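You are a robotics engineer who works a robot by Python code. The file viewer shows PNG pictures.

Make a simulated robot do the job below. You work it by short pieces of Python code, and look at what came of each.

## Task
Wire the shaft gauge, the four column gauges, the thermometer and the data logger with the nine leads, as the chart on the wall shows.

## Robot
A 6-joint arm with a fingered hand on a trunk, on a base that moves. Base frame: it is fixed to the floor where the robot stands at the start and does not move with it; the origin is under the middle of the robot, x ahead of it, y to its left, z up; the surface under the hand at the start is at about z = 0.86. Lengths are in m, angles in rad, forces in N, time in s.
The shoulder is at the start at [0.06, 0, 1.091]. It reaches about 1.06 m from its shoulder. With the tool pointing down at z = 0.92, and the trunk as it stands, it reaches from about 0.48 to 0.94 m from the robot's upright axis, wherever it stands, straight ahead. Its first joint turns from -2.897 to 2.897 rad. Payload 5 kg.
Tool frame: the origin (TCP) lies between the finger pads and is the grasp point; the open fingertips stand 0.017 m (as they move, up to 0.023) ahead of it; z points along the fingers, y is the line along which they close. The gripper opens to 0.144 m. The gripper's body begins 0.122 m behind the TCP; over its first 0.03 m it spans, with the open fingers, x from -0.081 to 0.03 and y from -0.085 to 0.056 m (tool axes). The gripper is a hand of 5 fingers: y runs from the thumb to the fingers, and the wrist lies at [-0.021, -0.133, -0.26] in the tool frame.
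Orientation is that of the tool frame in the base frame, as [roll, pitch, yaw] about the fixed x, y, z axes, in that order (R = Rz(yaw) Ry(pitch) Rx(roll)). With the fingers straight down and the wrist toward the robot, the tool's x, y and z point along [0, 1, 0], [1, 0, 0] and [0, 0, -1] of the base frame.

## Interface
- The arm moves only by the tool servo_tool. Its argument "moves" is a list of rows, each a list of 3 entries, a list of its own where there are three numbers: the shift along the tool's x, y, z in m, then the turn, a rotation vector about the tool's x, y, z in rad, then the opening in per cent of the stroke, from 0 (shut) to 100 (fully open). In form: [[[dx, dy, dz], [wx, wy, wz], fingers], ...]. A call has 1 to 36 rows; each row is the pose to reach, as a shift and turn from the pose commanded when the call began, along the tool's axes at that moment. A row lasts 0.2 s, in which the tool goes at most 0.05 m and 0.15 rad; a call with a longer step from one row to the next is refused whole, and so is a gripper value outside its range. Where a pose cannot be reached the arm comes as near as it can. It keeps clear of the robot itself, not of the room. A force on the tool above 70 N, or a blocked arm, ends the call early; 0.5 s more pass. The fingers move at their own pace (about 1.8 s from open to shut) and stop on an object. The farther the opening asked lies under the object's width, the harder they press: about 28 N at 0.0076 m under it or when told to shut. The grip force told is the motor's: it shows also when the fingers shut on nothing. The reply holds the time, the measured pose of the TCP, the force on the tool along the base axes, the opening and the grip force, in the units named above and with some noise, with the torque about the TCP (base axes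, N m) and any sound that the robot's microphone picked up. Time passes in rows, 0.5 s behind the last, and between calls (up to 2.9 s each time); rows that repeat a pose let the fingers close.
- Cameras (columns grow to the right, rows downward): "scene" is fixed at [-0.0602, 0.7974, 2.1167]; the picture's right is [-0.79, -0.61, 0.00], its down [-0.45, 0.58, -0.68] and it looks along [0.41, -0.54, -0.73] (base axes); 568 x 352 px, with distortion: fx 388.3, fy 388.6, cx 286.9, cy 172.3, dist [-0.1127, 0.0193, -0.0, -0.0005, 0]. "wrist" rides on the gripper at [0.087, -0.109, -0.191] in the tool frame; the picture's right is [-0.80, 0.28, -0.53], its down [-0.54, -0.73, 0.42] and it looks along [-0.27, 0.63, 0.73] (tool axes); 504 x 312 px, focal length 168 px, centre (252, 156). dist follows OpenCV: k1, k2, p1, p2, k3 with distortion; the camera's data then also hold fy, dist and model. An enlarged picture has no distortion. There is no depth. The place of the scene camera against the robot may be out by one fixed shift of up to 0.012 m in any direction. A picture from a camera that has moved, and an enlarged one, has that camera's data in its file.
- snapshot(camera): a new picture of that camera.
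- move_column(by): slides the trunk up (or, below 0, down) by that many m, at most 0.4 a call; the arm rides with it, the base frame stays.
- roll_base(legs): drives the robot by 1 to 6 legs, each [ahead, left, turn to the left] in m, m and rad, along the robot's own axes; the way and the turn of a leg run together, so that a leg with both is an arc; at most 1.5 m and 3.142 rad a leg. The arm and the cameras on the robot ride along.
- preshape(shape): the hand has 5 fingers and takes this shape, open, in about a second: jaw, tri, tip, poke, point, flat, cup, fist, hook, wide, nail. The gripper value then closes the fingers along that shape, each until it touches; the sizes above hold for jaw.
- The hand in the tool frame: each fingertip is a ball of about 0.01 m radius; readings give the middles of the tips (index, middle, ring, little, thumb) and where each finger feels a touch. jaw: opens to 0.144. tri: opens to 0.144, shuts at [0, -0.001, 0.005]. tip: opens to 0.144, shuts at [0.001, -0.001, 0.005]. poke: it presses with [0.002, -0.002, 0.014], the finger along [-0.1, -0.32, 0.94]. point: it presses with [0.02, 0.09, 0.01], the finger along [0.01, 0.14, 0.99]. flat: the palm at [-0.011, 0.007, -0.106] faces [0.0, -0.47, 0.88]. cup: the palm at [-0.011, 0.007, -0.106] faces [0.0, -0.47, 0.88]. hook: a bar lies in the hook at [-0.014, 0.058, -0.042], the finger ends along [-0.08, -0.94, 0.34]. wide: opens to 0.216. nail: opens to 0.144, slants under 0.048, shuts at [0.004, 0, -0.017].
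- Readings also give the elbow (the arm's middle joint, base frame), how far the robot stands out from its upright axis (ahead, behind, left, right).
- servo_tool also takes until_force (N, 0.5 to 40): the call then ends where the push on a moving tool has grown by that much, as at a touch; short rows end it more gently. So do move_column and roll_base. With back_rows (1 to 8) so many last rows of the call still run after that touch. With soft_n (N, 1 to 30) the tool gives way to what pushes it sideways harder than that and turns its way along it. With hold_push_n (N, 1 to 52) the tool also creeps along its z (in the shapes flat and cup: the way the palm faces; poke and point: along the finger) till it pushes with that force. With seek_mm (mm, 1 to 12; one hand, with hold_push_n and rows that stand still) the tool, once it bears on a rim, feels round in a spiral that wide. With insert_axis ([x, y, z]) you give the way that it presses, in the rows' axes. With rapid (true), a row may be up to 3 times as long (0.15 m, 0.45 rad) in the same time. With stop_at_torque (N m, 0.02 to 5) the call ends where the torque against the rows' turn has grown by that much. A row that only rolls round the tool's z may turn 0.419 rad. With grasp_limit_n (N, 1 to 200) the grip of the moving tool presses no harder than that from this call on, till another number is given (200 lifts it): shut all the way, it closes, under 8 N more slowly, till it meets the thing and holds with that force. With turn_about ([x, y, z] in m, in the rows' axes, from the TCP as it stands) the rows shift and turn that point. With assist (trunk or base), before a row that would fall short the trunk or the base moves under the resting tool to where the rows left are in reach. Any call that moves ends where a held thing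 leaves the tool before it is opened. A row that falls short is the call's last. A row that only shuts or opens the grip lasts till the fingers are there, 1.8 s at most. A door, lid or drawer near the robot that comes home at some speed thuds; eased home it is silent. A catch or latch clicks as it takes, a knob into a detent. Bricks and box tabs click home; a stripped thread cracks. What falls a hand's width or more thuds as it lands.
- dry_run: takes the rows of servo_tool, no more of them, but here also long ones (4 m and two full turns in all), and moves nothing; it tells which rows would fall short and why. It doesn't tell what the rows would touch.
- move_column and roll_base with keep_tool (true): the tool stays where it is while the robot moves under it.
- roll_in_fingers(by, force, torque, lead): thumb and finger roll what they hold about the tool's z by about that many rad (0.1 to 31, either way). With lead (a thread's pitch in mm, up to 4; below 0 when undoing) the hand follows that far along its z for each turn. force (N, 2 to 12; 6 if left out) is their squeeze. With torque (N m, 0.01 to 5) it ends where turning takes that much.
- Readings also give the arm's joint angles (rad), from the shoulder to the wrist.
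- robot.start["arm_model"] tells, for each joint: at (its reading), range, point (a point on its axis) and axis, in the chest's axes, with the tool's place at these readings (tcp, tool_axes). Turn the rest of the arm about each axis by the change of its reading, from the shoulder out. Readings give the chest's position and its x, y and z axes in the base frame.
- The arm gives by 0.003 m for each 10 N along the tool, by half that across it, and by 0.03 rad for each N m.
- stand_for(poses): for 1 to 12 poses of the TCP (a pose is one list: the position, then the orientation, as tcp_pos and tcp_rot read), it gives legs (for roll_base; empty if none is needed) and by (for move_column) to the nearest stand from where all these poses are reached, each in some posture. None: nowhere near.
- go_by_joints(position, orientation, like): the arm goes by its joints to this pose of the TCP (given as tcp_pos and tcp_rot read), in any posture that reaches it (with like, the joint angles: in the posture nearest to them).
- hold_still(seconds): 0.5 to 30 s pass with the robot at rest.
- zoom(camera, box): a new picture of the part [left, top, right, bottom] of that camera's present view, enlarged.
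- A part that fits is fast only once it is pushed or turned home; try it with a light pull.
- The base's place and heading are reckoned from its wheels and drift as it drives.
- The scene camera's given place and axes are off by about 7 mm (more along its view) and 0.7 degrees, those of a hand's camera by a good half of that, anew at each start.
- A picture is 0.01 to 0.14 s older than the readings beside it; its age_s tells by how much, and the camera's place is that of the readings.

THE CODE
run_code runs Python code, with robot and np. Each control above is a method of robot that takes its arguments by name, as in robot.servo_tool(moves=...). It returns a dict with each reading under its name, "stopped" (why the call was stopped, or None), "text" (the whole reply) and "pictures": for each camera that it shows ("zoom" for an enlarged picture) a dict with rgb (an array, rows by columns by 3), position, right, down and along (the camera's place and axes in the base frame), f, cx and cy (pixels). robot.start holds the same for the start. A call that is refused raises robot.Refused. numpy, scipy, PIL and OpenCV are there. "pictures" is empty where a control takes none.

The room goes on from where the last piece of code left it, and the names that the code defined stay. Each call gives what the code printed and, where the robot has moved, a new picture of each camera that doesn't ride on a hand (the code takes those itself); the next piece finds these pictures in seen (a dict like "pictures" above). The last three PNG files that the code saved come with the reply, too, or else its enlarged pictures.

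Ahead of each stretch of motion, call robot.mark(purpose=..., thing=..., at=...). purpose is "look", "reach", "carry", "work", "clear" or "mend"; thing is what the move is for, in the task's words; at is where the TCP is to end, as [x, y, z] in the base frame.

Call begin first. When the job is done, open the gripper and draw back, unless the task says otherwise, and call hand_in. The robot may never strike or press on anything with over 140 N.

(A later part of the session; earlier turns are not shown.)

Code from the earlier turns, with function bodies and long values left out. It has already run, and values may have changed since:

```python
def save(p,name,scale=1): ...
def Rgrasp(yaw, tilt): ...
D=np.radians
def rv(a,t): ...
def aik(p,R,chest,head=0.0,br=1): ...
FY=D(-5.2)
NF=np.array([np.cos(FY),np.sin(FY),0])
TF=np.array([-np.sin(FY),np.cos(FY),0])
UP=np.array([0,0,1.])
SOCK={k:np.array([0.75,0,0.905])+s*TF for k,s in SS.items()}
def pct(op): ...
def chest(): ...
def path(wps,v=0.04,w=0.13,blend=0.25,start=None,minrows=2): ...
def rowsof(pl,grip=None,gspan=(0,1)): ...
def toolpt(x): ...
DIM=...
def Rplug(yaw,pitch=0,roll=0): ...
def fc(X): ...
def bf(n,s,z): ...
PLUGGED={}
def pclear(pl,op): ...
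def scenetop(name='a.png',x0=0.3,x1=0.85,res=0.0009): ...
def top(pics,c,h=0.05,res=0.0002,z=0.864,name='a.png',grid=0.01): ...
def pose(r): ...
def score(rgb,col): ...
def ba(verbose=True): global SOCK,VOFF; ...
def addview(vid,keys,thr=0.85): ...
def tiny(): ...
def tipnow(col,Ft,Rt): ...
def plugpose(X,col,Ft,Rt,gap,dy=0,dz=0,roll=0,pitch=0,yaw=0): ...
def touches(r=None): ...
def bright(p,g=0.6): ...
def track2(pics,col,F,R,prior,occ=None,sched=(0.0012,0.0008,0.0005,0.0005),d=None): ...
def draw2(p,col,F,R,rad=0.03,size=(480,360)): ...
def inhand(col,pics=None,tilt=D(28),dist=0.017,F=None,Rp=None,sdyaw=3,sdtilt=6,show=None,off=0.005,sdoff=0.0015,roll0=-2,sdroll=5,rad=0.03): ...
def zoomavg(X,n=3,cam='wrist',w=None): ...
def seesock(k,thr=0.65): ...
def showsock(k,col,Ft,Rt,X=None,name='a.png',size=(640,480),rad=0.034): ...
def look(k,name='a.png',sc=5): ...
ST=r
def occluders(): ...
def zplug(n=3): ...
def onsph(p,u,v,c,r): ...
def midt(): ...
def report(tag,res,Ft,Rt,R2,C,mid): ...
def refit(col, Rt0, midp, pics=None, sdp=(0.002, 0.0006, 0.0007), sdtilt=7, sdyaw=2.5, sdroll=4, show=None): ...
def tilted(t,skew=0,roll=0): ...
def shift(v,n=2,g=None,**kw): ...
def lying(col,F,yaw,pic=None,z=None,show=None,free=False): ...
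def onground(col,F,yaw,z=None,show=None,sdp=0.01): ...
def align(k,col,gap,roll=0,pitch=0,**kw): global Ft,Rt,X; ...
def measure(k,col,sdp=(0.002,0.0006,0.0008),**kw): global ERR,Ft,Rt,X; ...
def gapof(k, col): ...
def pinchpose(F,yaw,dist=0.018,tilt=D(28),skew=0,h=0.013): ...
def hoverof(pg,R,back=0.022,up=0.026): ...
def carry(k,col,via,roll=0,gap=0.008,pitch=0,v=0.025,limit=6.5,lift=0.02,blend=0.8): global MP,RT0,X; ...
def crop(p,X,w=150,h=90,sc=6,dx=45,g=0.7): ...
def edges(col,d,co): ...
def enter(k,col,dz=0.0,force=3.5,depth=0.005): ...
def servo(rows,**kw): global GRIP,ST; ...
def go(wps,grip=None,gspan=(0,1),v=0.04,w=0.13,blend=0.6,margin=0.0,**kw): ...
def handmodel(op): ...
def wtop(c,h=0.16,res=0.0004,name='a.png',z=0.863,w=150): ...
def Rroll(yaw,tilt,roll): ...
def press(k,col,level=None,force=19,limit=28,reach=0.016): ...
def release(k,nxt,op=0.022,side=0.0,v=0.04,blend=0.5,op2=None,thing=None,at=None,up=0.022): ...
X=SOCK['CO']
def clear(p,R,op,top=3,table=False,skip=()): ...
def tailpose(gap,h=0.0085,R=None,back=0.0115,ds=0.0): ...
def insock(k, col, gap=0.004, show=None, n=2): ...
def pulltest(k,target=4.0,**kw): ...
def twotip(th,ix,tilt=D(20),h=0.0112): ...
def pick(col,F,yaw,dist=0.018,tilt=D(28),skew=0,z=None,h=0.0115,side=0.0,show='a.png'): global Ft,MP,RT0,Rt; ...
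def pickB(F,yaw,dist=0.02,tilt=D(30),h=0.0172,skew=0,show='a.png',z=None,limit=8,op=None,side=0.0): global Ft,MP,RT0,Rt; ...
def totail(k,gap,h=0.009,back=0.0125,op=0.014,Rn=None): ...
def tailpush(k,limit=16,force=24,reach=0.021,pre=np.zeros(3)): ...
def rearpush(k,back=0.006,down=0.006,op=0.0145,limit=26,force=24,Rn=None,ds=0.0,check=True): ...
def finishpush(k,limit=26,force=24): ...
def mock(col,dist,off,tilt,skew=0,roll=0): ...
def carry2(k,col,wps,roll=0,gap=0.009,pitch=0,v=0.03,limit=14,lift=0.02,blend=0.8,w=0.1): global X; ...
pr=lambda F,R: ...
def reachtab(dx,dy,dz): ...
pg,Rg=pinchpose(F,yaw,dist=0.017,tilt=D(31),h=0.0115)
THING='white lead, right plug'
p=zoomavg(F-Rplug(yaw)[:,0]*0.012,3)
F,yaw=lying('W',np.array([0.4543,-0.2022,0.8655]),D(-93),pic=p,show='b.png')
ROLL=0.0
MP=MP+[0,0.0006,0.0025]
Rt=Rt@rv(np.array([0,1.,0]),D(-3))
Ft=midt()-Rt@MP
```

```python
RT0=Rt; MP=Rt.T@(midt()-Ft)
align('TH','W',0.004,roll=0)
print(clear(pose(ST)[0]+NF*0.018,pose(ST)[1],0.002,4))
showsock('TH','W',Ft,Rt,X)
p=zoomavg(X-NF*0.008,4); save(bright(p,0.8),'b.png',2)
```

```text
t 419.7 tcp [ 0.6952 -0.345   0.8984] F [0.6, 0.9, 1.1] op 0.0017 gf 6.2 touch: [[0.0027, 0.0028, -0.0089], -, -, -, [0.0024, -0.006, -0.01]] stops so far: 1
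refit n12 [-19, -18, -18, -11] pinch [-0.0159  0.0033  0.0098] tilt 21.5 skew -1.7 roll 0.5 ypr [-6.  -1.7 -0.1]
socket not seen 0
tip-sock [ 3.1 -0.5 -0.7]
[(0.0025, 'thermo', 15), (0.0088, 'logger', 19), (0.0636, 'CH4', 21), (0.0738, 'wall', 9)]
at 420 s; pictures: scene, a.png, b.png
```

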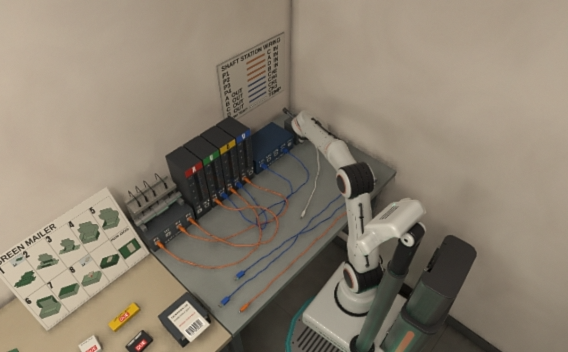

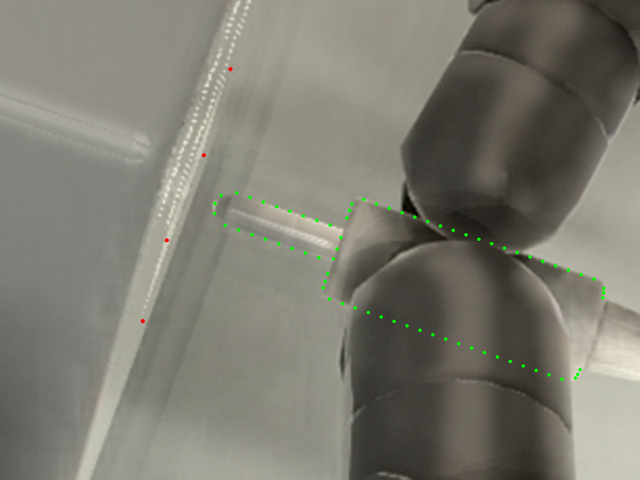

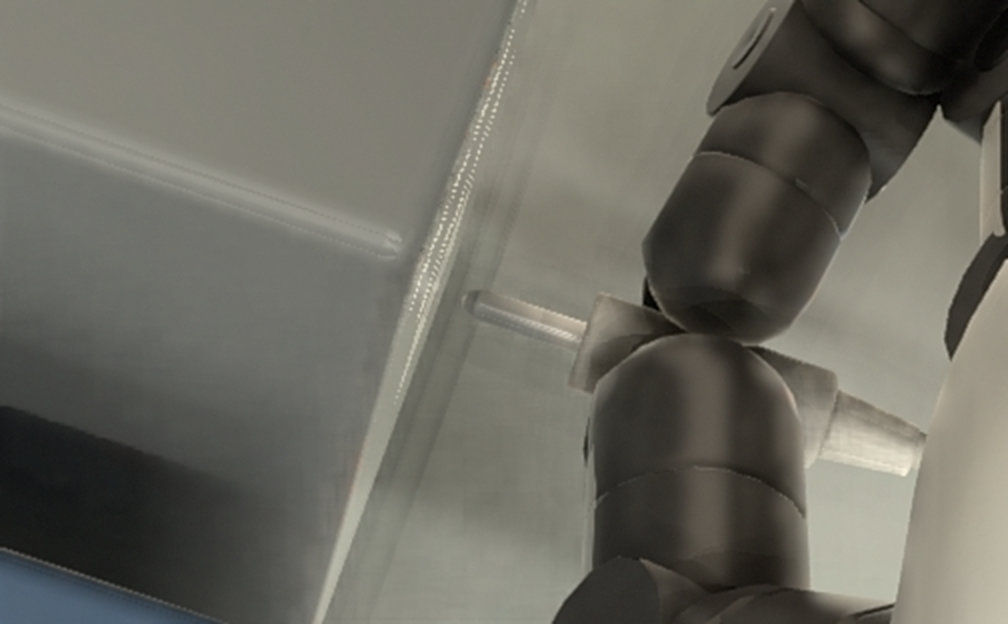

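```python
ERR=ERR+[0,0.0005,0]
enter('TH','W',dz=-0.001,force=3.5,depth=0.008)
Ft,Rt=refit('W',RT0,MP,sdp=(0.002,0.0006,0.0008)); tip,_=tipnow('W',Ft,Rt); ERR=fc(tip)-fc(X); print(ERR*1000)
showsock('TH','W',Ft,Rt,X)
```

```text
t 422.1 tcp [ 0.7028 -0.3456  0.8971] F [-1.8, -0.4, 0.1] op 0.0017 gf 11.9 touch: [[0.003, 0.0033, -0.0079], -, -, -, [0.0016, -0.0063, -0.0089]] stops so far: 1 stopped in row 10: the force on the tool changed by as much as was asked; the commanded pose now lies on the row's line, as far along as the tool got
depth by hand 0.0045
refit n11 [-17, -17, -17, -17] pinch [-0.0156  0.0034  0.0097] tilt 21.6 skew -1.3 roll 0.5 ypr [-6.4 -1.8 -0.1]
[-4.1365 -0.8196 -1.9378]
at 422 s; pictures: scene, a.png
```

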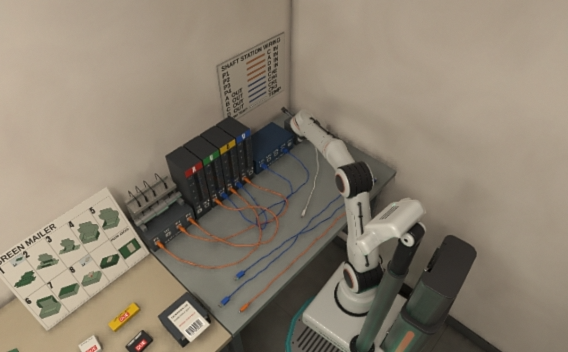

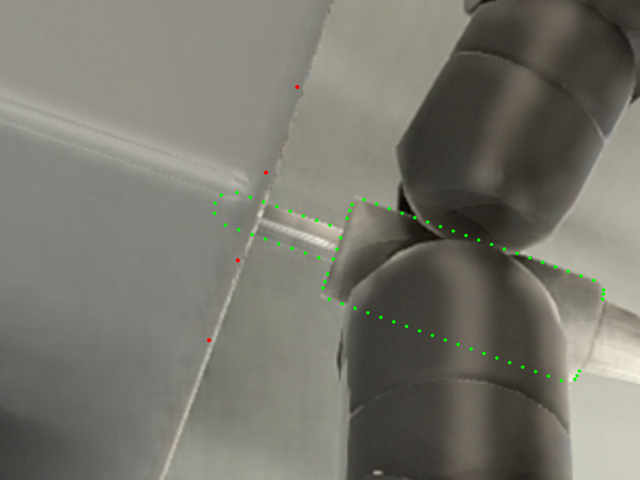

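```python
ok=press('TH','W',-UP*0.0004-TF*0.0004,force=18,reach=0.018)
print('snap',ok)
Ft,Rt=refit('W',RT0,MP,sdp=(0.003,0.0006,0.0008)); tip,_=tipnow('W',Ft,Rt); ERR=fc(tip)-fc(X); print(ERR*1000)
if ok: pulltest('TH')
p=zoomavg(X-NF*0.012,2); save(bright(p,0.8),'a.png',2)
```

```text
t 423.2 tcp [ 0.7032 -0.3458  0.8975] F [-2.6, 1.6, -0.2] op 0.0016 gf 19.9 touch: [[0.0015, 0.0031, -0.0076], -, -, -, [0.001, -0.006, -0.0085]] stops so far: 1
t 426.1 tcp [ 0.7167 -0.3478  0.8972] F [-16.3, 3.8, -1.5] op 0.0006 gf 27.6 touch: [[0.0031, 0.0038, -0.008], -, -, -, [0.0014, -0.0059, -0.0092]] heard: snap stops so far: 1
torque [0.0, -0.16, 0.0] adv 0.0136
snap True
refit n5 [-8, -8, -6, -6] pinch [-0.0132  0.0031  0.0096] tilt 22.1 skew -3.3 roll 0.5 ypr [-4.5 -2.3 -0.1]
[-14.1355  -1.1297  -2.2706]
t 427.2 tcp [ 0.7143 -0.3468  0.8984] F [8.0, -2.5, -2.3] op 0.0001 gf 28.1 touch: [[0.002, 0.0038, -0.0076], -, -, -, [-0.001, -0.0056, -0.0088]] stops so far: 1
pull 8.2 N, tool back 0.0025
at 427 s; pictures: scene, a.png
```

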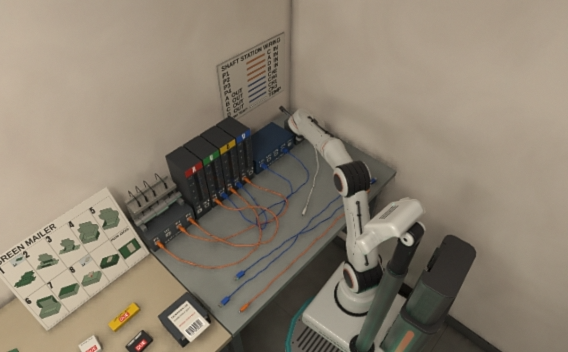

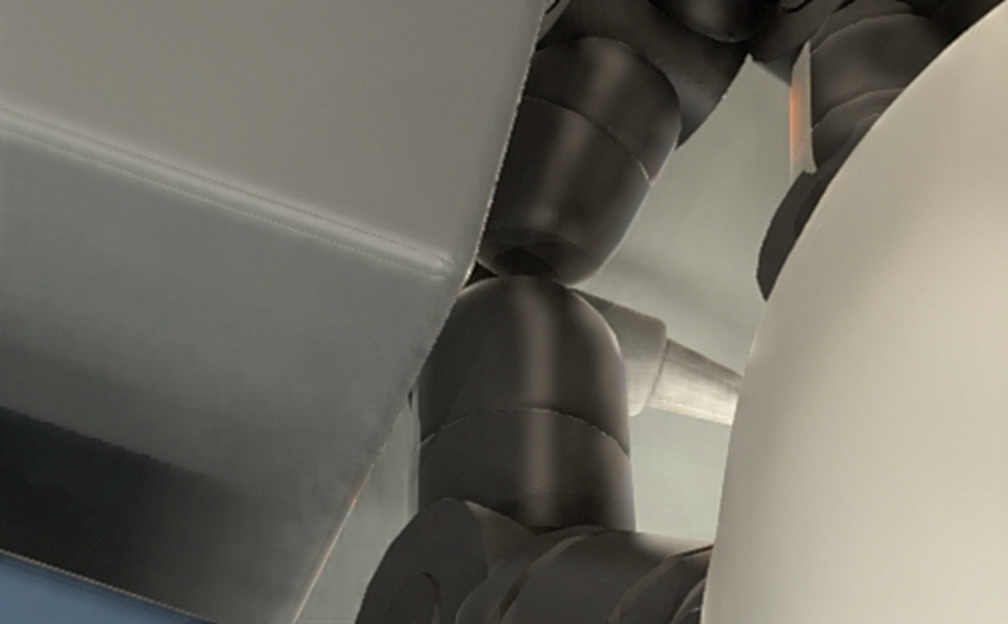

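```python
PLUGGED['TH']='W'
p=zoomavg(np.array([0.465,-0.02,0.866]),3,'scene')
top([p],[0.465,-0.02],h=0.05,res=0.0002,z=0.8655,name='a.png',grid=0.01)
for y in (95,104):
    pg,Rg=pinchpose(np.array([0.463,-0.005,0.8655]),D(y),dist=0.018,tilt=D(31),h=0.0115); print(aik(pg,Rg,chest()))
```

```text
[ 0.9035 -0.1477  0.      2.2943  0.4895  1.4224 -1.6457]
[ 0.8705 -0.0616  0.      2.2077  0.4062  1.524  -1.7542]
at 427 s; pictures: a.png
```

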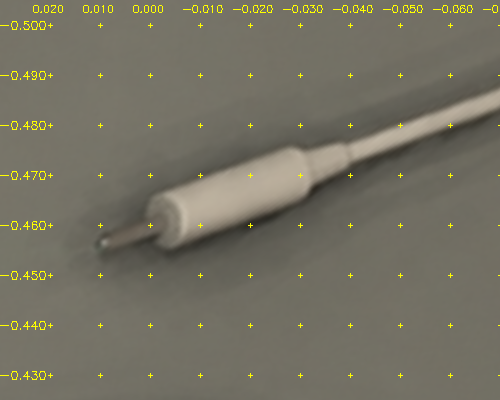

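```python
F=np.array([0.4608,-0.003,0.8655]); yaw=D(110)
pg,Rg=pinchpose(F,yaw,dist=0.0185,tilt=D(31),h=0.0115,skew=D(-3))
print(ST['joint angles'])
P,R=pose(ST)
def qs(pl):
    Q=np.array([aik(p,R,chest()) for p,R,*_ in pl]); print(len(pl),'dq',np.abs(np.diff(Q,axis=0)).max(0).round(2)); print(Q[:,4:].T.round(2))
n1=[(bf(0.085,-0.325,0.95),Rgrasp(FY+D(8),D(24)))]
n2=[(bf(0.2,-0.17,0.945),Rgrasp(D(55),D(29))),(hoverof(pg,Rg),Rg)]
qs(path([(P-NF*0.008+UP*0.022,R)]+n1+n2,v=0.04,w=0.12,blend=0.5))
f_,r_=mock('W',0.017,0.009,D(24)); pt,Rtg=plugpose('TE','W',f_,r_,0.01,roll=D(12))
W=[(pg+UP*0.02,Rg),(bf(0.235,-0.05,0.91),Rgrasp(D(80),D(30))),(bf(0.16,-0.15,0.935),Rgrasp(D(35),D(28))),(bf(0.095,-0.25,0.92),Rtg),(pt,Rtg)]
qs(path(W,v=0.024,w=0.1,blend=0.8,start=(pg,Rg))); tiny()
```

```text
[0.536, 0.393, 0.0, 1.466, -0.927, 0.958, 1.382]
20 dq [0.05 0.14 0.   0.14 0.23 0.13 0.31]
[[-0.91 -0.86 -0.71 -0.52 -0.31 -0.08  0.14  0.32  0.44  0.51  0.55  0.56  0.55  0.53  0.5   0.46  0.41  0.36  0.33  0.32]
 [ 0.96  0.91  0.78  0.68  0.62  0.6   0.62  0.68  0.77  0.87  0.98  1.09  1.18  1.28  1.37  1.45  1.52  1.59  1.63  1.65]
 [ 1.36  1.3   1.17  0.97  0.72  0.43  0.12 -0.17 -0.41 -0.63 -0.81 -0.97 -1.12 -1.25 -1.38 -1.49 -1.6  -1.7  -1.76 -1.79]]
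25 dq [0.03 0.08 0.   0.08 0.15 0.09 0.24]
[[ 0.38  0.39  0.43  0.48  0.52  0.55  0.58  0.59  0.6   0.59  0.56  0.51  0.42  0.3   0.15 -0.01 -0.15 -0.28 -0.39 -0.47 -0.55 -0.59 -0.6  -0.61 -0.61]
 [ 1.56  1.55  1.49  1.42  1.34  1.26  1.18  1.09  1.01  0.92  0.83  0.74  0.67  0.6   0.58  0.58  0.61  0.65  0.71  0.77  0.85  0.89  0.9   0.9   0.9 ]
 [-1.77 -1.71 -1.61 -1.5  -1.39 -1.28 -1.17 -1.06 -0.94 -0.8  -0.65 -0.48 -0.28 -0.05  0.19  0.42  0.62  0.79  0.94  1.06  1.16  1.23  1.26  1.27  1.28]]
at 427 s; pictures: t.png
```

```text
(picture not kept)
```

```python
r=release('TH',n1,op=0.016)
THING='white lead, left plug'
robot.mark(purpose='reach',thing=THING,at=list(pg))
r=go(n2,grip=pct(0.02),margin=0.005,w=0.11)
F,yaw=lying('W',F,yaw,show='b.png')
print(fc(F))
```

```text
t 429.4 tcp [ 0.6379 -0.3165  0.9492] F [0.3, -0.5, -0.8] op 0.0165 gf 0.1 stops so far: 1
t 433.4 tcp [ 0.466  -0.0374  0.8829] F [0.6, 0.6, 0.0] op 0.0201 gf 0.0 stops so far: 1
 fit [ 0.4595 -0.0001  0.8655] [109.6  -0.    0. ] nsz [ 0.2922 -0.0244  0.8655] n 19 -48
[ 0.2922 -0.0244  0.8655]
at 433 s; pictures: scene, b.png
```

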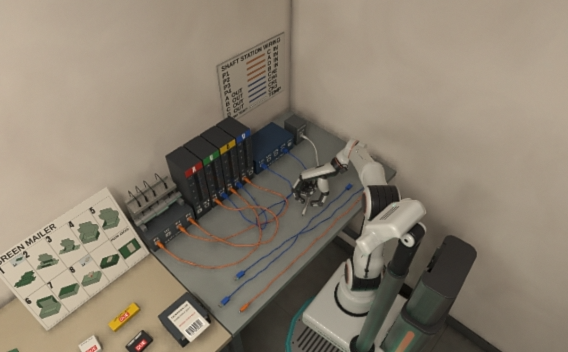

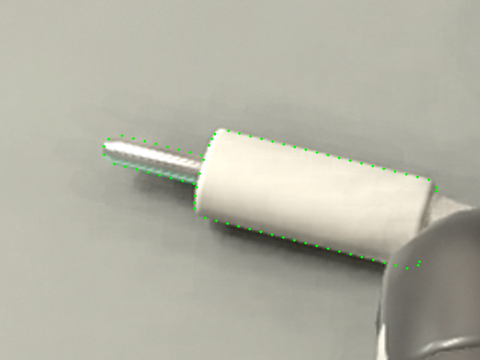

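```python
pick('W',F,yaw,dist=0.0195,tilt=D(33),show='c.png')
assert 0.003<MP[2]<0.009 and -0.023<MP[0]<-0.015
ROLL=D(12)
MP=MP+[0.001,0.0004,0.003]; Rt=Rt@rv(np.array([0,1.,0]),D(-6)); Ft=midt()-Rt@MP; RT0=Rt
carry2('TE','W',[((0.24,-0.05,0.905),(82,32,0)),((0.165,-0.15,0.935),(38,29,3)),((0.095,-0.25,0.918),None)],roll=ROLL,gap=0.011,v=0.024,lift=0.018,w=0.09)
measure('TE','W',sdp=(0.002,0.0006,0.0012),sdyaw=5)
showsock('TE','W',Ft,Rt,X)
S=scenetop('b.png')
```

```text
clear [(0.1344, 'CH1', 42), (0.1602, 'CH4', 42)]
t 434.9 tcp [ 0.465  -0.0116  0.8615] F [0.0, 0.5, -0.5] op 0.0202 gf 0.0 stops so far: 1
t 436.8 tcp [ 0.4658 -0.0118  0.8552] F [-0.8, 0.4, 1.9] op 0.0209 gf 0.1 touch: [-, -, -, -, [-0.0032, -0.0216, -0.0077]] stops so far: 1 stopped in row 5: the force on the tool changed by as much as was asked; the commanded pose now lies on the row's line, as far along as the tool got
 z 0.855171207949499 0.8557764173534718
t 438.7 tcp [ 0.4663 -0.011   0.8551] F [-1.0, -0.9, 3.5] op 0.0050 gf 5.0 mean force: [0.19, -0.44, 2.17] touch: [[0.0039, 0.0041, -0.0129], -, -, -, [-0.0006, -0.0098, -0.0119]] stops so far: 1
 z 0.8551232016672194 [0.0047, 0.0106, -0.0161] [0.0044, -0.0153, -0.0192]
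ground n10 [-21, -13] pinch [-0.0187  0.0026  0.0069] tilt 33.2 skew -1.8 roll -0.2 ypr [111.7  -0.1  -0. ]
at home [(0.0065, 'CH4', 17), (0.0071, 'logger', 15), (0.0123, 'thermo', 6)]
path ((0.0131, 'CH4', 17), 27) 28
t 444.8 tcp [ 0.6909 -0.2548  0.8961] F [-0.2, 0.1, -0.3] op 0.0009 gf 6.2 touch: [[0.003, 0.003, -0.0118], -, -, -, [0.0032, -0.0053, -0.0097]] stops so far: 1
refit n13 [-18, -18, -14, -6] pinch [-0.0178  0.0034  0.0086] tilt 22.6 skew -3.2 roll 0.1 ypr [-4.5  4.7 12.2]
socket TE seen 0.91 off (n,s) [-1.3 -1.4]
tip-sock [13.1  2.7  0.1]
at 445 s; pictures: scene, c.png, a.png, b.png
```

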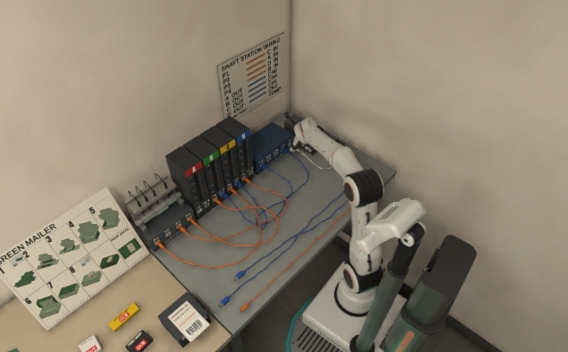

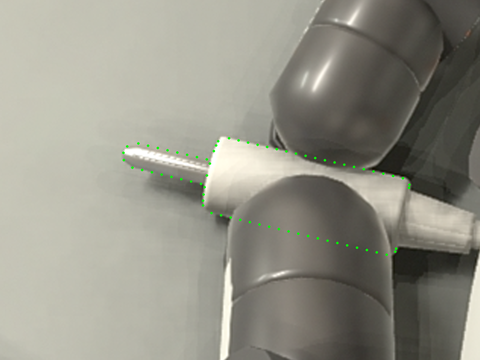

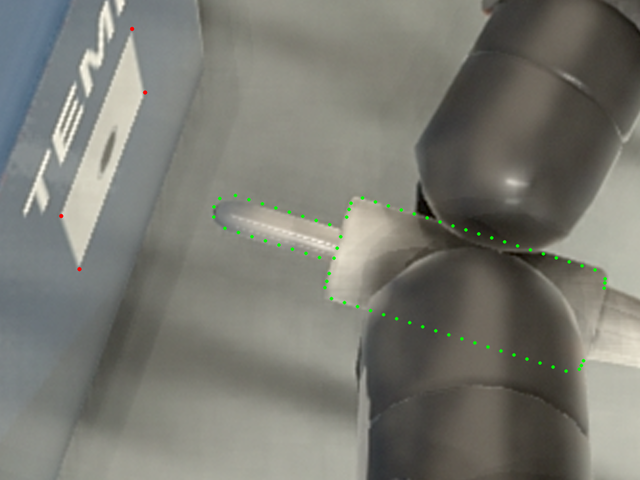

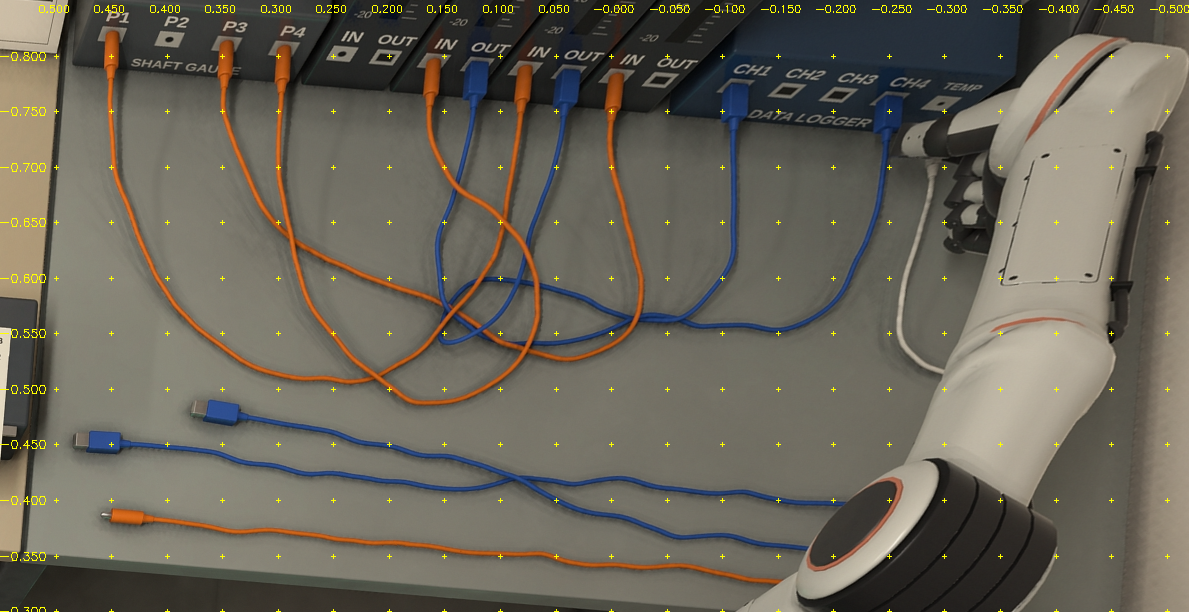

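```python
RT0=Rt; MP=Rt.T@(midt()-Ft)
align('TE','W',0.0045,roll=ROLL)
print(clear(pose(ST)[0]+NF*0.018,pose(ST)[1],0.002,4))
if np.abs(ERR[1:]).max()<0.0018:
    ERR=ERR+[0,0.0003,0]
    enter('TE','W',dz=-0.001,force=3.5,depth=0.008)
    Ft,Rt=refit('W',RT0,MP,sdp=(0.002,0.0006,0.0008)); tip,_=tipnow('W',Ft,Rt); ERR=fc(tip)-fc(X); print(ERR*1000)
showsock('TE','W',Ft,Rt,X)
```

```text
t 446.0 tcp [ 0.6996 -0.2581  0.8982] F [0.4, -0.6, 0.2] op 0.0023 gf 6.7 touch: [[0.003, 0.0038, -0.0111], -, -, -, [0.0014, -0.0061, -0.0112]] stops so far: 1
refit n12 [-19, -19, -18, -18] pinch [-0.0176  0.003   0.0092] tilt 21.4 skew -3.1 roll 0.2 ypr [-4.9  1.5 12. ]
socket not seen 0.4805529713630676
tip-sock [ 4.  -0.6  1. ]
[(0.0063, 'logger', 15), (0.0082, 'CH4', 17), (0.0117, 'thermo', 6), (0.014, 'TH', 9)]
t 448.6 tcp [ 0.7084 -0.2595  0.8973] F [-2.6, 0.0, 0.0] op 0.0013 gf 12.5 touch: [[0.0023, 0.0044, -0.0094], -, -, -, [0.0029, -0.0059, -0.009]] stops so far: 1 stopped in row 11: the force on the tool changed by as much as was asked; the commanded pose now lies on the row's line, as far along as the tool got
depth by hand 0.0049
refit n11 [-20, -16, -16, -16] pinch [-0.017   0.0034  0.0086] tilt 20.5 skew -4.4 roll 0.3 ypr [-4.   2.8 11.9]
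[-4.7421 -0.4206  0.9303]
at 449 s; pictures: scene, a.png
```

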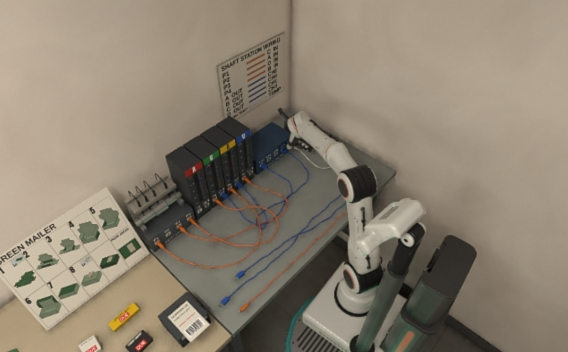

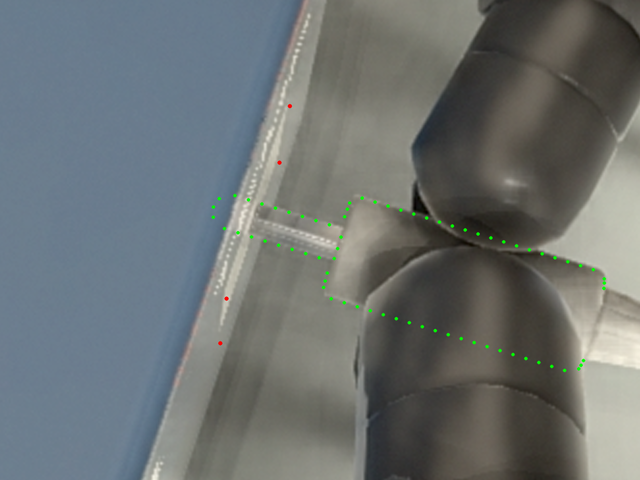

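```python
ok=press('TE','W',UP*0.0008,force=18,reach=0.0175)
print('snap',ok)
Ft,Rt=refit('W',RT0,MP,sdp=(0.003,0.0006,0.0008)); tip,_=tipnow('W',Ft,Rt); ERR=fc(tip)-fc(X); print(ERR*1000)
if ok: pulltest('TE')
p=zoomavg(X-NF*0.012,2); save(bright(p,0.8),'a.png',2)
for k in ('CH2','CH3','DO','AO'):
  extra={'CH2':{},'CH3':{'CH2':'B'},'DO':{},'AO':{'AI':'O'}}[k]; PLUGGED.update(extra)
  for ro in (0,4.5):
    f_,r_=mock('B',0.0195,0.0135,D(28),0,D(ro)); p_,R_=plugpose(k,'B',f_,r_,-0.0075); print(k,ro,'enter',clear(p_,R_,0.008,2),'open',clear(p_,R_,0.014,2))
  R_=Rgrasp(FY,D(28)); X_=X; X=SOCK[k]+TF*-0.001
  for h in (0.006,0.008):
    p_,_=tailpose(0.0055,h=h,R=R_,back=0.0125); print('   tail',h,clear(p_,R_,0.012,2),'home',clear(p_+NF*0.008,R_,0.002,2))
  X=X_
  for e in extra: del PLUGGED[e]
```

```text
t 449.7 tcp [ 0.7102 -0.2593  0.8971] F [0.4, 1.0, 0.6] op 0.0000 gf 13.1 touch: [[0.0019, 0.0046, -0.0088], -, -, -, [0.001, -0.0061, -0.0089]] stops so far: 1
t 452.5 tcp [ 0.7203 -0.2605  0.8968] F [-4.9, 0.6, 0.9] op 0.0000 gf 28.2 touch: [[0.001, 0.0049, -0.0081], -, -, -, [0.0004, -0.0055, -0.0087]] heard: snap stops so far: 1 stopped in row 11: the force on the tool changed by as much as was asked; the commanded pose now lies on the row's line, as far along as the tool got
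torque [-0.02, -0.05, 0.02] adv 0.0101
snap True
refit n7 [-19, -15, -9, -9] pinch [-0.0157  0.0031  0.0091] tilt 23.4 skew -2.9 roll 0.1 ypr [-4.8 -0.5 12.1]
[-14.6302  -1.3156  -2.469 ]
t 453.8 tcp [ 0.7191 -0.2597  0.8968] F [4.6, -0.4, -2.7] op 0.0000 gf 27.8 touch: [[0.0019, 0.004, -0.0076], -, -, -, [0.0033, -0.0055, -0.0081]] stops so far: 1
pull 4.6 N, tool back 0.0012
CH2 0 enter [(0.0039, 'CH1', 17), (0.015, 'logger', 0)] open [(0.0034, 'CH1', 16), (0.015, 'logger', 0)]
CH2 4.5 enter [(0.0015, 'CH1', 17), (0.015, 'logger', 0)] open [(0.001, 'CH1', 17), (0.015, 'logger', 0)]
   tail 0.006 [(0.0029, 'CH1', 18), (0.0268, 'CH4', 9)] home [(0.0045, 'CH1', 18), (0.0274, 'CH4', 9)]
   tail 0.008 [(0.0048, 'CH1', 18), (0.0282, 'CH4', 9)] home [(0.0063, 'CH1', 18), (0.0279, 'logger', 0)]
CH3 0 enter [(0.0011, 'CH4', 4), (0.0039, 'CH2', 17)] open [(0.0001, 'CH4', 4), (0.0033, 'CH2', 16)]
CH3 4.5 enter [(0.0015, 'CH2', 17), (0.0038, 'CH4', 4)] open [(0.001, 'CH2', 17), (0.0032, 'CH4', 4)]
   tail 0.006 [(-0.001, 'CH4', 4), (0.0028, 'CH2', 18)] home [(0.0017, 'CH4', 4), (0.0045, 'CH2', 18)]
   tail 0.008 [(0.0006, 'CH4', 4), (0.0048, 'CH2', 18)] home [(0.0024, 'CH4', 4), (0.0063, 'CH2', 18)]
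DO 0 enter [(0.004, 'DI', 17), (0.0136, 'CH1', 7)] open [(0.0031, 'DI', 16), (0.0119, 'CH1', 6)]
DO 4.5 enter [(0.0016, 'DI', 17), (0.0149, 'CO', 19)] open [(0.001, 'DI', 17), (0.0129, 'CO', 19)]
   tail 0.006 [(0.0007, 'DI', 17), (0.0118, 'CH1', 7)] home [(0.0024, 'DI', 18), (0.0131, 'CH1', 7)]
   tail 0.008 [(0.0026, 'DI', 17), (0.0134, 'CH1', 7)] home [(0.0041, 'DI', 17), (0.0143, 'CH1', 7)]
AO 0 enter [(0.0027, 'BI', 4), (0.004, 'AI', 17)] open [(0.0013, 'BI', 4), (0.0031, 'AI', 16)]
AO 4.5 enter [(0.0015, 'AI', 17), (0.0053, 'BI', 4)] open [(0.001, 'AI', 17), (0.0042, 'BI', 4)]
   tail 0.006 [(-0.0027, 'BI', 4), (0.0007, 'AI', 17)] home [(-0.0007, 'BI', 4), (0.0024, 'AI', 18)]
   tail 0.008 [(-0.0008, 'BI', 4), (0.0026, 'AI', 17)] home [(0.0007, 'BI', 4), (0.0041, 'AI', 17)]
at 454 s; pictures: scene, a.png
```

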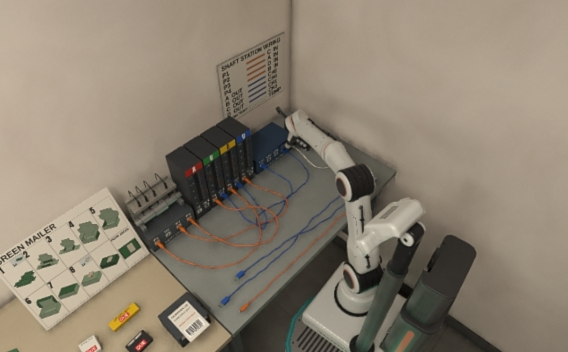

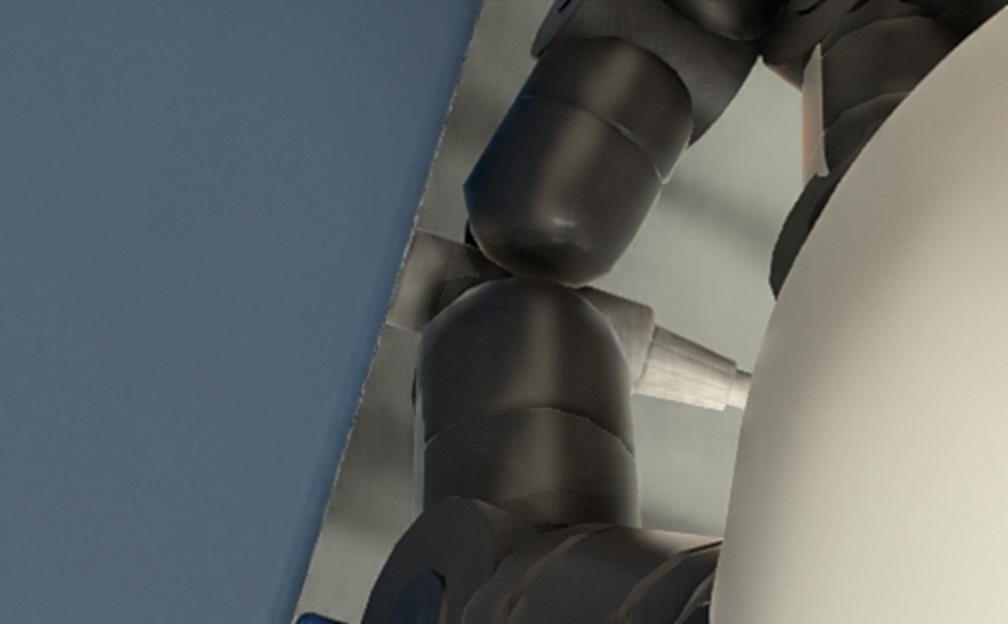

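```python
PLUGGED['TE']='W'
F=np.array([0.393,-0.259,0.866]); yaw=D(-93)
pg,Rg=pinchpose(F,yaw,dist=0.02,tilt=D(31),h=0.0172)
r=release('TE',[(bf(0.09,-0.26,0.95),Rgrasp(FY-D(8),D(25)))],op=0.016)
THING='blue lead for A OUT-CH2, right plug'
robot.mark(purpose='reach',thing=THING,at=list(pg))
r=go([(bf(0.25,-0.245,0.94),Rgrasp(D(-60),D(29))),(hoverof(pg,Rg),Rg)],grip=pct(0.022),margin=0.005)
F,yaw=lying('B',F,yaw,show='b.png')
pickB(F,yaw,tilt=D(31),h=0.017)
```

```text
t 456.0 tcp [ 0.6375 -0.2516  0.9513] F [0.6, 0.7, -0.8] op 0.0168 gf 0.1 stops so far: 1
t 458.9 tcp [ 0.4013 -0.2236  0.8879] F [0.0, 0.8, -0.8] op 0.0219 gf 0.1 stops so far: 1
lying [ 0.391  -0.2579  0.866 ] yaw -93.8 nsz [ 0.339 -0.287  0.866] med 0.00048
 fit [ 0.3902 -0.2583  0.866 ] [-94.4   0.1   0. ] nsz [ 0.3398 -0.2875  0.866 ] n 26 -50
clear [(0.1579, 'cols', 63), (0.1614, 'CH1', 63)]
t 460.5 tcp [ 0.3889 -0.2443  0.8607] F [-0.5, -0.1, 0.7] op 0.0221 gf 0.0 stops so far: 1
at [-0.0009  0.     -0.0003]
t 461.6 tcp [ 0.3887 -0.2443  0.8608] F [0.2, -0.6, 0.1] op 0.0122 gf 7.0 mean force: [0.12, 0.09, 0.47] touch: [[-0.0012, 0.0064, -0.009], -, -, -, [-0.0015, -0.0093, -0.0092]] stops so far: 1
[0.0055, 0.0137, -0.0171] [0.0031, -0.0186, -0.0194] ball h 0.0186
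ground n18 [-30, -11] pinch [-0.0201  0.0031  0.0125] tilt 31.0 skew 0.3 roll 0.5 ypr [-94.5   0.2   0.1]
at 462 s; pictures: scene, b.png, a.png
```

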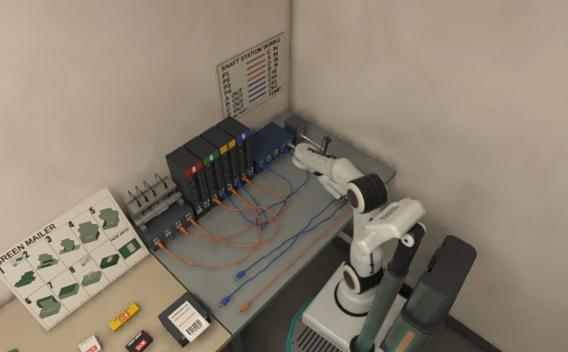

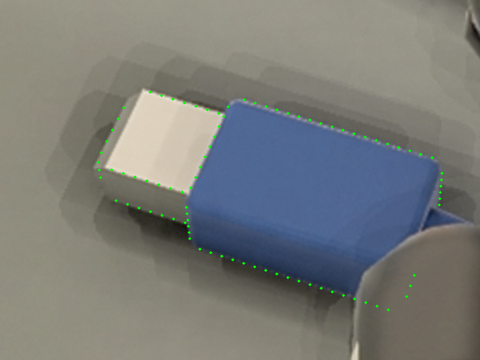

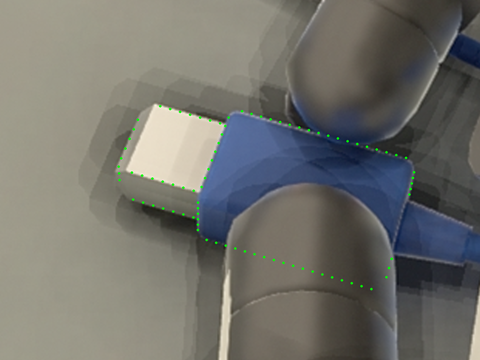

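```python
MP=MP+[0,0,0.0005]; Rt=Rt@rv(np.array([0,1.,0]),D(-2))@rv(np.array([1.,0,0]),D(2.5)); Ft=midt()-Rt@MP; RT0=Rt
carry2('CH2','B',[((0.305,-0.26,0.90),(-68,31,0)),((0.205,-0.195,0.925),(-28,30,0)),((0.10,-0.132,0.915),None)],gap=0.011,v=0.024,lift=0.016,limit=16)
measure('CH2','B',sdp=(0.002,0.0007,0.0012),sdyaw=5)
showsock('CH2','B',Ft,Rt,X)
p=robot.snapshot(camera='wrist')['pictures']['wrist']; save(bright(p,0.8),'b.png',2)
```

```text
at home [(-0.0006, 'CH1', 17), (0.0086, 'logger', 0), (0.0186, 'cols', 64)]
path ((0.0054, 'CH1', 18), 21) 22
t 466.8 tcp [ 0.7032 -0.1254  0.9005] F [0.0, -0.2, 0.4] op 0.0089 gf 7.4 touch: [[-0.0014, 0.0065, -0.0075], -, -, -, [-0.0016, -0.0088, -0.0076]] stops so far: 1
refit n21 [-34, -34, -34, -34, -33, -32] pinch [-0.0194  0.0029  0.013 ] tilt 27.6 skew -2.3 roll 2.5 ypr [-2.4  1.4 -0.5]
socket CH2 seen 0.87 off (n,s) [-1.6 -2. ]
tip-sock [12.4  1.5 -0.8]
at 467 s; pictures: scene, a.png, b.png
```

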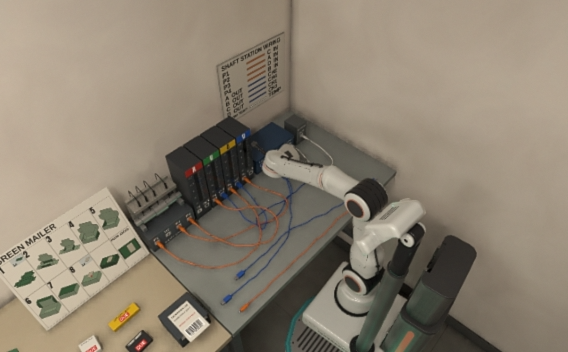

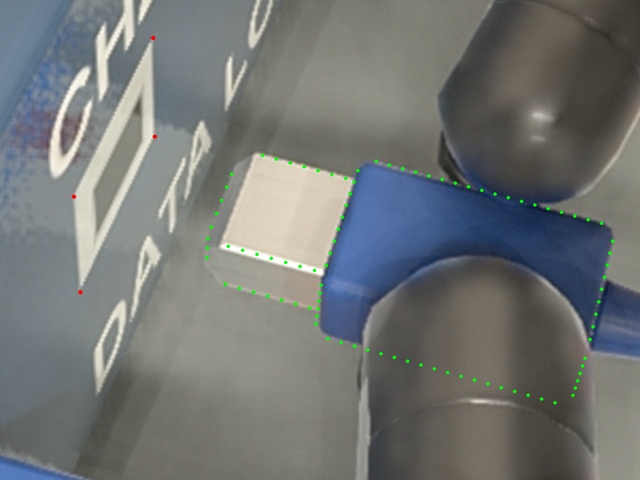

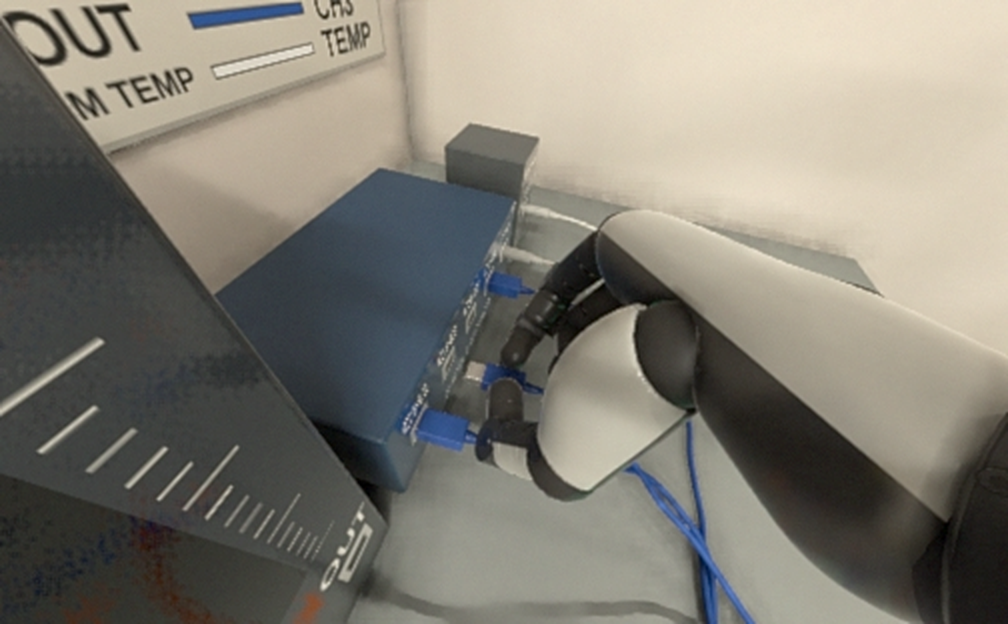

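```python
def enter(k,col,dz=0.0,force=3.5,depth=0.005):
    robot.mark(purpose='work',thing='push '+THING+' into '+k,at=list(pose(ST)[0]+NF*(ERR[0]+DIM[col]['Lp'])))
    P,R=pose(ST); lat=-TF*ERR[1]-UP*(ERR[2]-dz); n0=ERR[0]
    r=go([(P+lat+NF*max(n0-0.002,0),R),(P+lat+NF*(n0+depth),R)],v=0.0017,blend=0.2,until_force=force,margin=-0.004); print('depth by hand %.4f'%((pose(ST)[0]-P)@NF-n0))
MP=Rt.T@(midt()-Ft); RT0=Rt
align('CH2','B',0.004,roll=D(1.5))
print(clear(pose(ST)[0]+NF*0.012,pose(ST)[1],0.008,3))
if np.abs(ERR[1:]).max()<0.0018:
    enter('CH2','B',depth=0.012,force=6.5,dz=-0.0002); measure('CH2','B',sdp=(0.003,0.0006,0.001))
showsock('CH2','B',Ft,Rt,X)
```

```text
t 468.0 tcp [ 0.7116 -0.1257  0.9019] F [-0.2, -0.1, -0.1] op 0.0089 gf 6.7 touch: [[-0.0009, 0.0066, -0.0082], -, -, -, [-0.0024, -0.0092, -0.0076]] stops so far: 1
refit n21 [-33, -33, -33, -33, -33, -32] pinch [-0.0193  0.0028  0.013 ] tilt 27.4 skew -2.3 roll 2.8 ypr [-4.7  0.3  1.8]
socket CH2 seen 0.78 off (n,s) [-1.6 -1.9]
tip-sock [4.  0.5 0. ]
[(0.0022, 'CH1', 17), (0.0128, 'logger', 15), (0.0136, 'cols', 64)]
t 470.6 tcp [ 0.7253 -0.1269  0.9029] F [-4.6, 1.0, 0.4] op 0.0089 gf 16.2 touch: [[-0.0023, 0.0074, -0.0081], -, -, -, [-0.0036, -0.0084, -0.0067]] stops so far: 1
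depth by hand 0.0098
refit n20 [-26, -25, -25, -21, -21, -14] pinch [-0.0169  0.0028  0.0133] tilt 28.1 skew -1.4 roll 1.2 ypr [-5.4 -0.5  0.2]
socket not seen 0
tip-sock [-6.3 -0.1 -0.3]
at 471 s; pictures: scene, a.png
```

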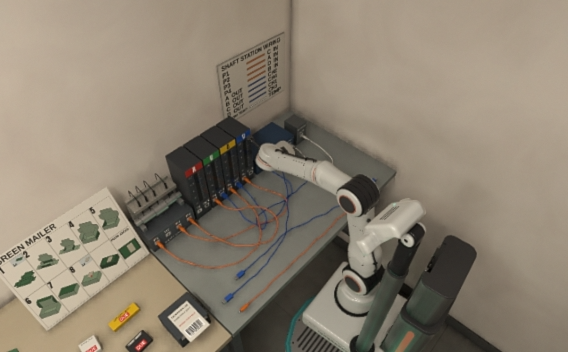

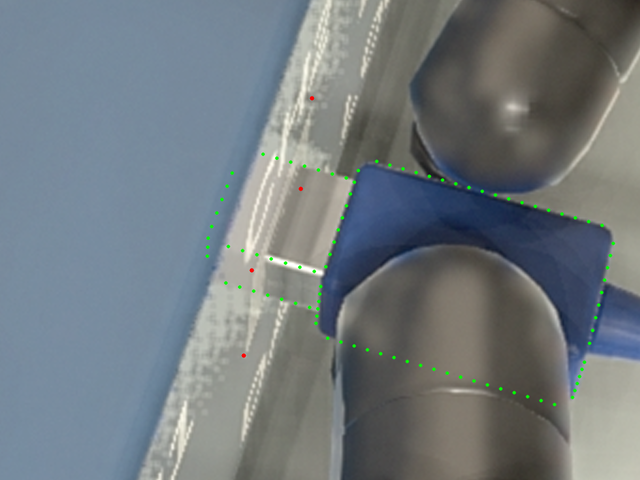

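```python
def totail(k,gap,h=0.0065,back=0.0135,op=0.0135,Rn=None,ds=0.002):
    P,R=pose(ST); Rn=R if Rn is None else Rn
    pt,_=tailpose(gap,h=h,back=back,R=Rn,ds=ds)
    print('clear open',clear(P,R,op,2),clear(pt,Rn,op,2),'home',clear(pt+NF*(gap+0.003),Rn,0.002,2))
    robot.mark(purpose='work',thing='push '+THING+' home in '+k+' by its rear face',at=list(pt+NF*(gap+0.003)))
    f=-np.array(ST['force'])@NF; P1=P-NF*max(f,0)*0.0004
    mid=pt+NF*0.008; mid[2]=P1[2]-0.001
    pl=[(P1,R,0),(P1,R,0)]+path([(mid,Rn),(pt,Rn)],start=(P1,R),v=0.009,blend=0.4)
    print('path',pclear(pl,op)); rows=rowsof(pl)
    for row in rows: row[2]=pct(op)
    return servo(rows)
totail('CH2',0.013+ERR[0],Rn=Rgrasp(FY,D(28)))
Fs,Rs=insock('CH2','B',gap=0.004,show='b.png')
```

```text
clear open [(0.0026, 'CH1', 17), (0.011, 'logger', 15)] [(0.003, 'CH1', 18), (0.0277, 'CH4', 9)] home [(0.0042, 'CH1', 18), (0.0268, 'logger', 0)]
path ((0.0026, 'CH1', 17), 0)
t 472.5 tcp [ 0.7013 -0.1251  0.8949] F [0.6, 0.4, -0.7] op 0.0144 gf 0.2 stops so far: 1
in socket: front nsz-sock [ 4.5 -1.7 -1. ] ypr [-5.1  5.3 -1. ] -49 28 | finger mid in plug [-0.0406  0.0005  0.0107]
at 472 s; pictures: scene, b.png
```

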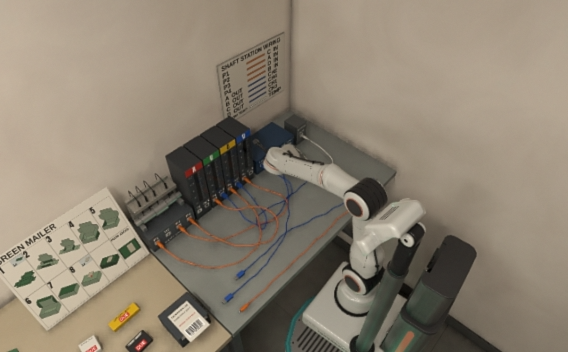

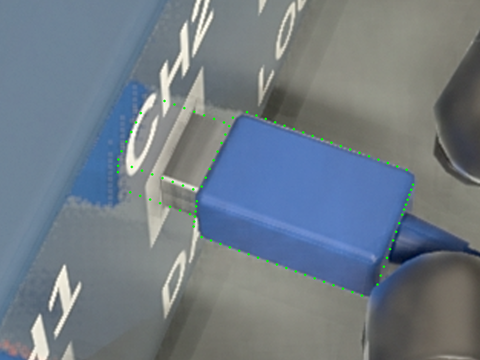

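```python
def centrepre(Fs,Rs,h=0.0102,y=0.0027,x=-0.0413):
    mp=Rs.T@(toolpt(midt())-Fs); e=np.array([x,y,h])-mp; return NF*e[0]+TF*e[1]+UP*e[2]
pre=centrepre(Fs,Rs); print(pre)
ok=tailpush('CH2',pre=pre,reach=0.022)
print('snap',ok)
Fs,Rs=insock('CH2','B',gap=0.0,show='a.png')
```

```text
[-0.0005  0.0023 -0.0005]
t 474.0 tcp [ 0.7003 -0.1232  0.8939] F [-3.3, 0.5, -0.9] op 0.0044 gf 15.8 touch: [[0.0103, 0.0071, -0.0042], -, -, -, [0.0122, -0.0091, -0.0072]] stops so far: 1
t 476.5 tcp [ 0.7154 -0.1261  0.8961] F [-21.3, -0.8, 1.3] op 0.0049 gf 15.5 touch: [[0.0045, 0.0067, -0.0122], -, -, -, [0.0012, -0.0109, -0.0082]] heard: snap stops so far: 1
[0.16, -0.2, 0.09] adv 0.0154
snap True
in socket: front nsz-sock [-1.7 -2.  -0.4] ypr [-4.2  0.7 -3.7] -29 15 | finger mid in plug [-0.0334  0.0022  0.0069]
at 476 s; pictures: scene, a.png
```

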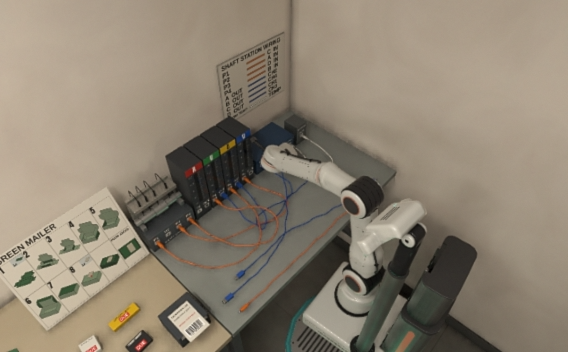

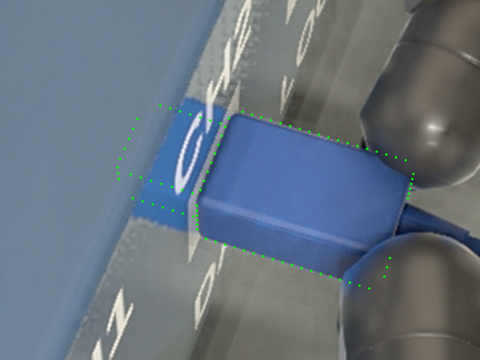

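```python
def pulltestB(k,limit=26):
    f=-np.array(ST['force'])@NF; P0=pose(ST)[0]
    r=shift(-NF*(f*0.00043+0.0035),5,grasp_limit_n=limit); f2=np.array(ST['force'])@NF
    print('pull %.1f N, tool back %.4f'%(f2,(P0-pose(ST)[0])@NF)); return f2
pulltestB('CH2')
Fs,Rs=insock('CH2','B',gap=0.0,show='b.png')
S=scenetop('a.png')
```

```text
t 477.7 tcp [ 0.7129 -0.1241  0.8953] F [2.5, -2.1, 0.5] op 0.0042 gf 26.1 touch: [[0.0047, 0.0068, -0.0084], -, -, -, [0.005, -0.0092, -0.0067]] stops so far: 1
pull 2.7 N, tool back 0.0027
in socket: front nsz-sock [-3.9 -2.  -0.5] ypr [-5.5  6.7 -2.1] -32 20 | finger mid in plug [-0.037   0.0034  0.0104]
at 478 s; pictures: scene, b.png, a.png
```

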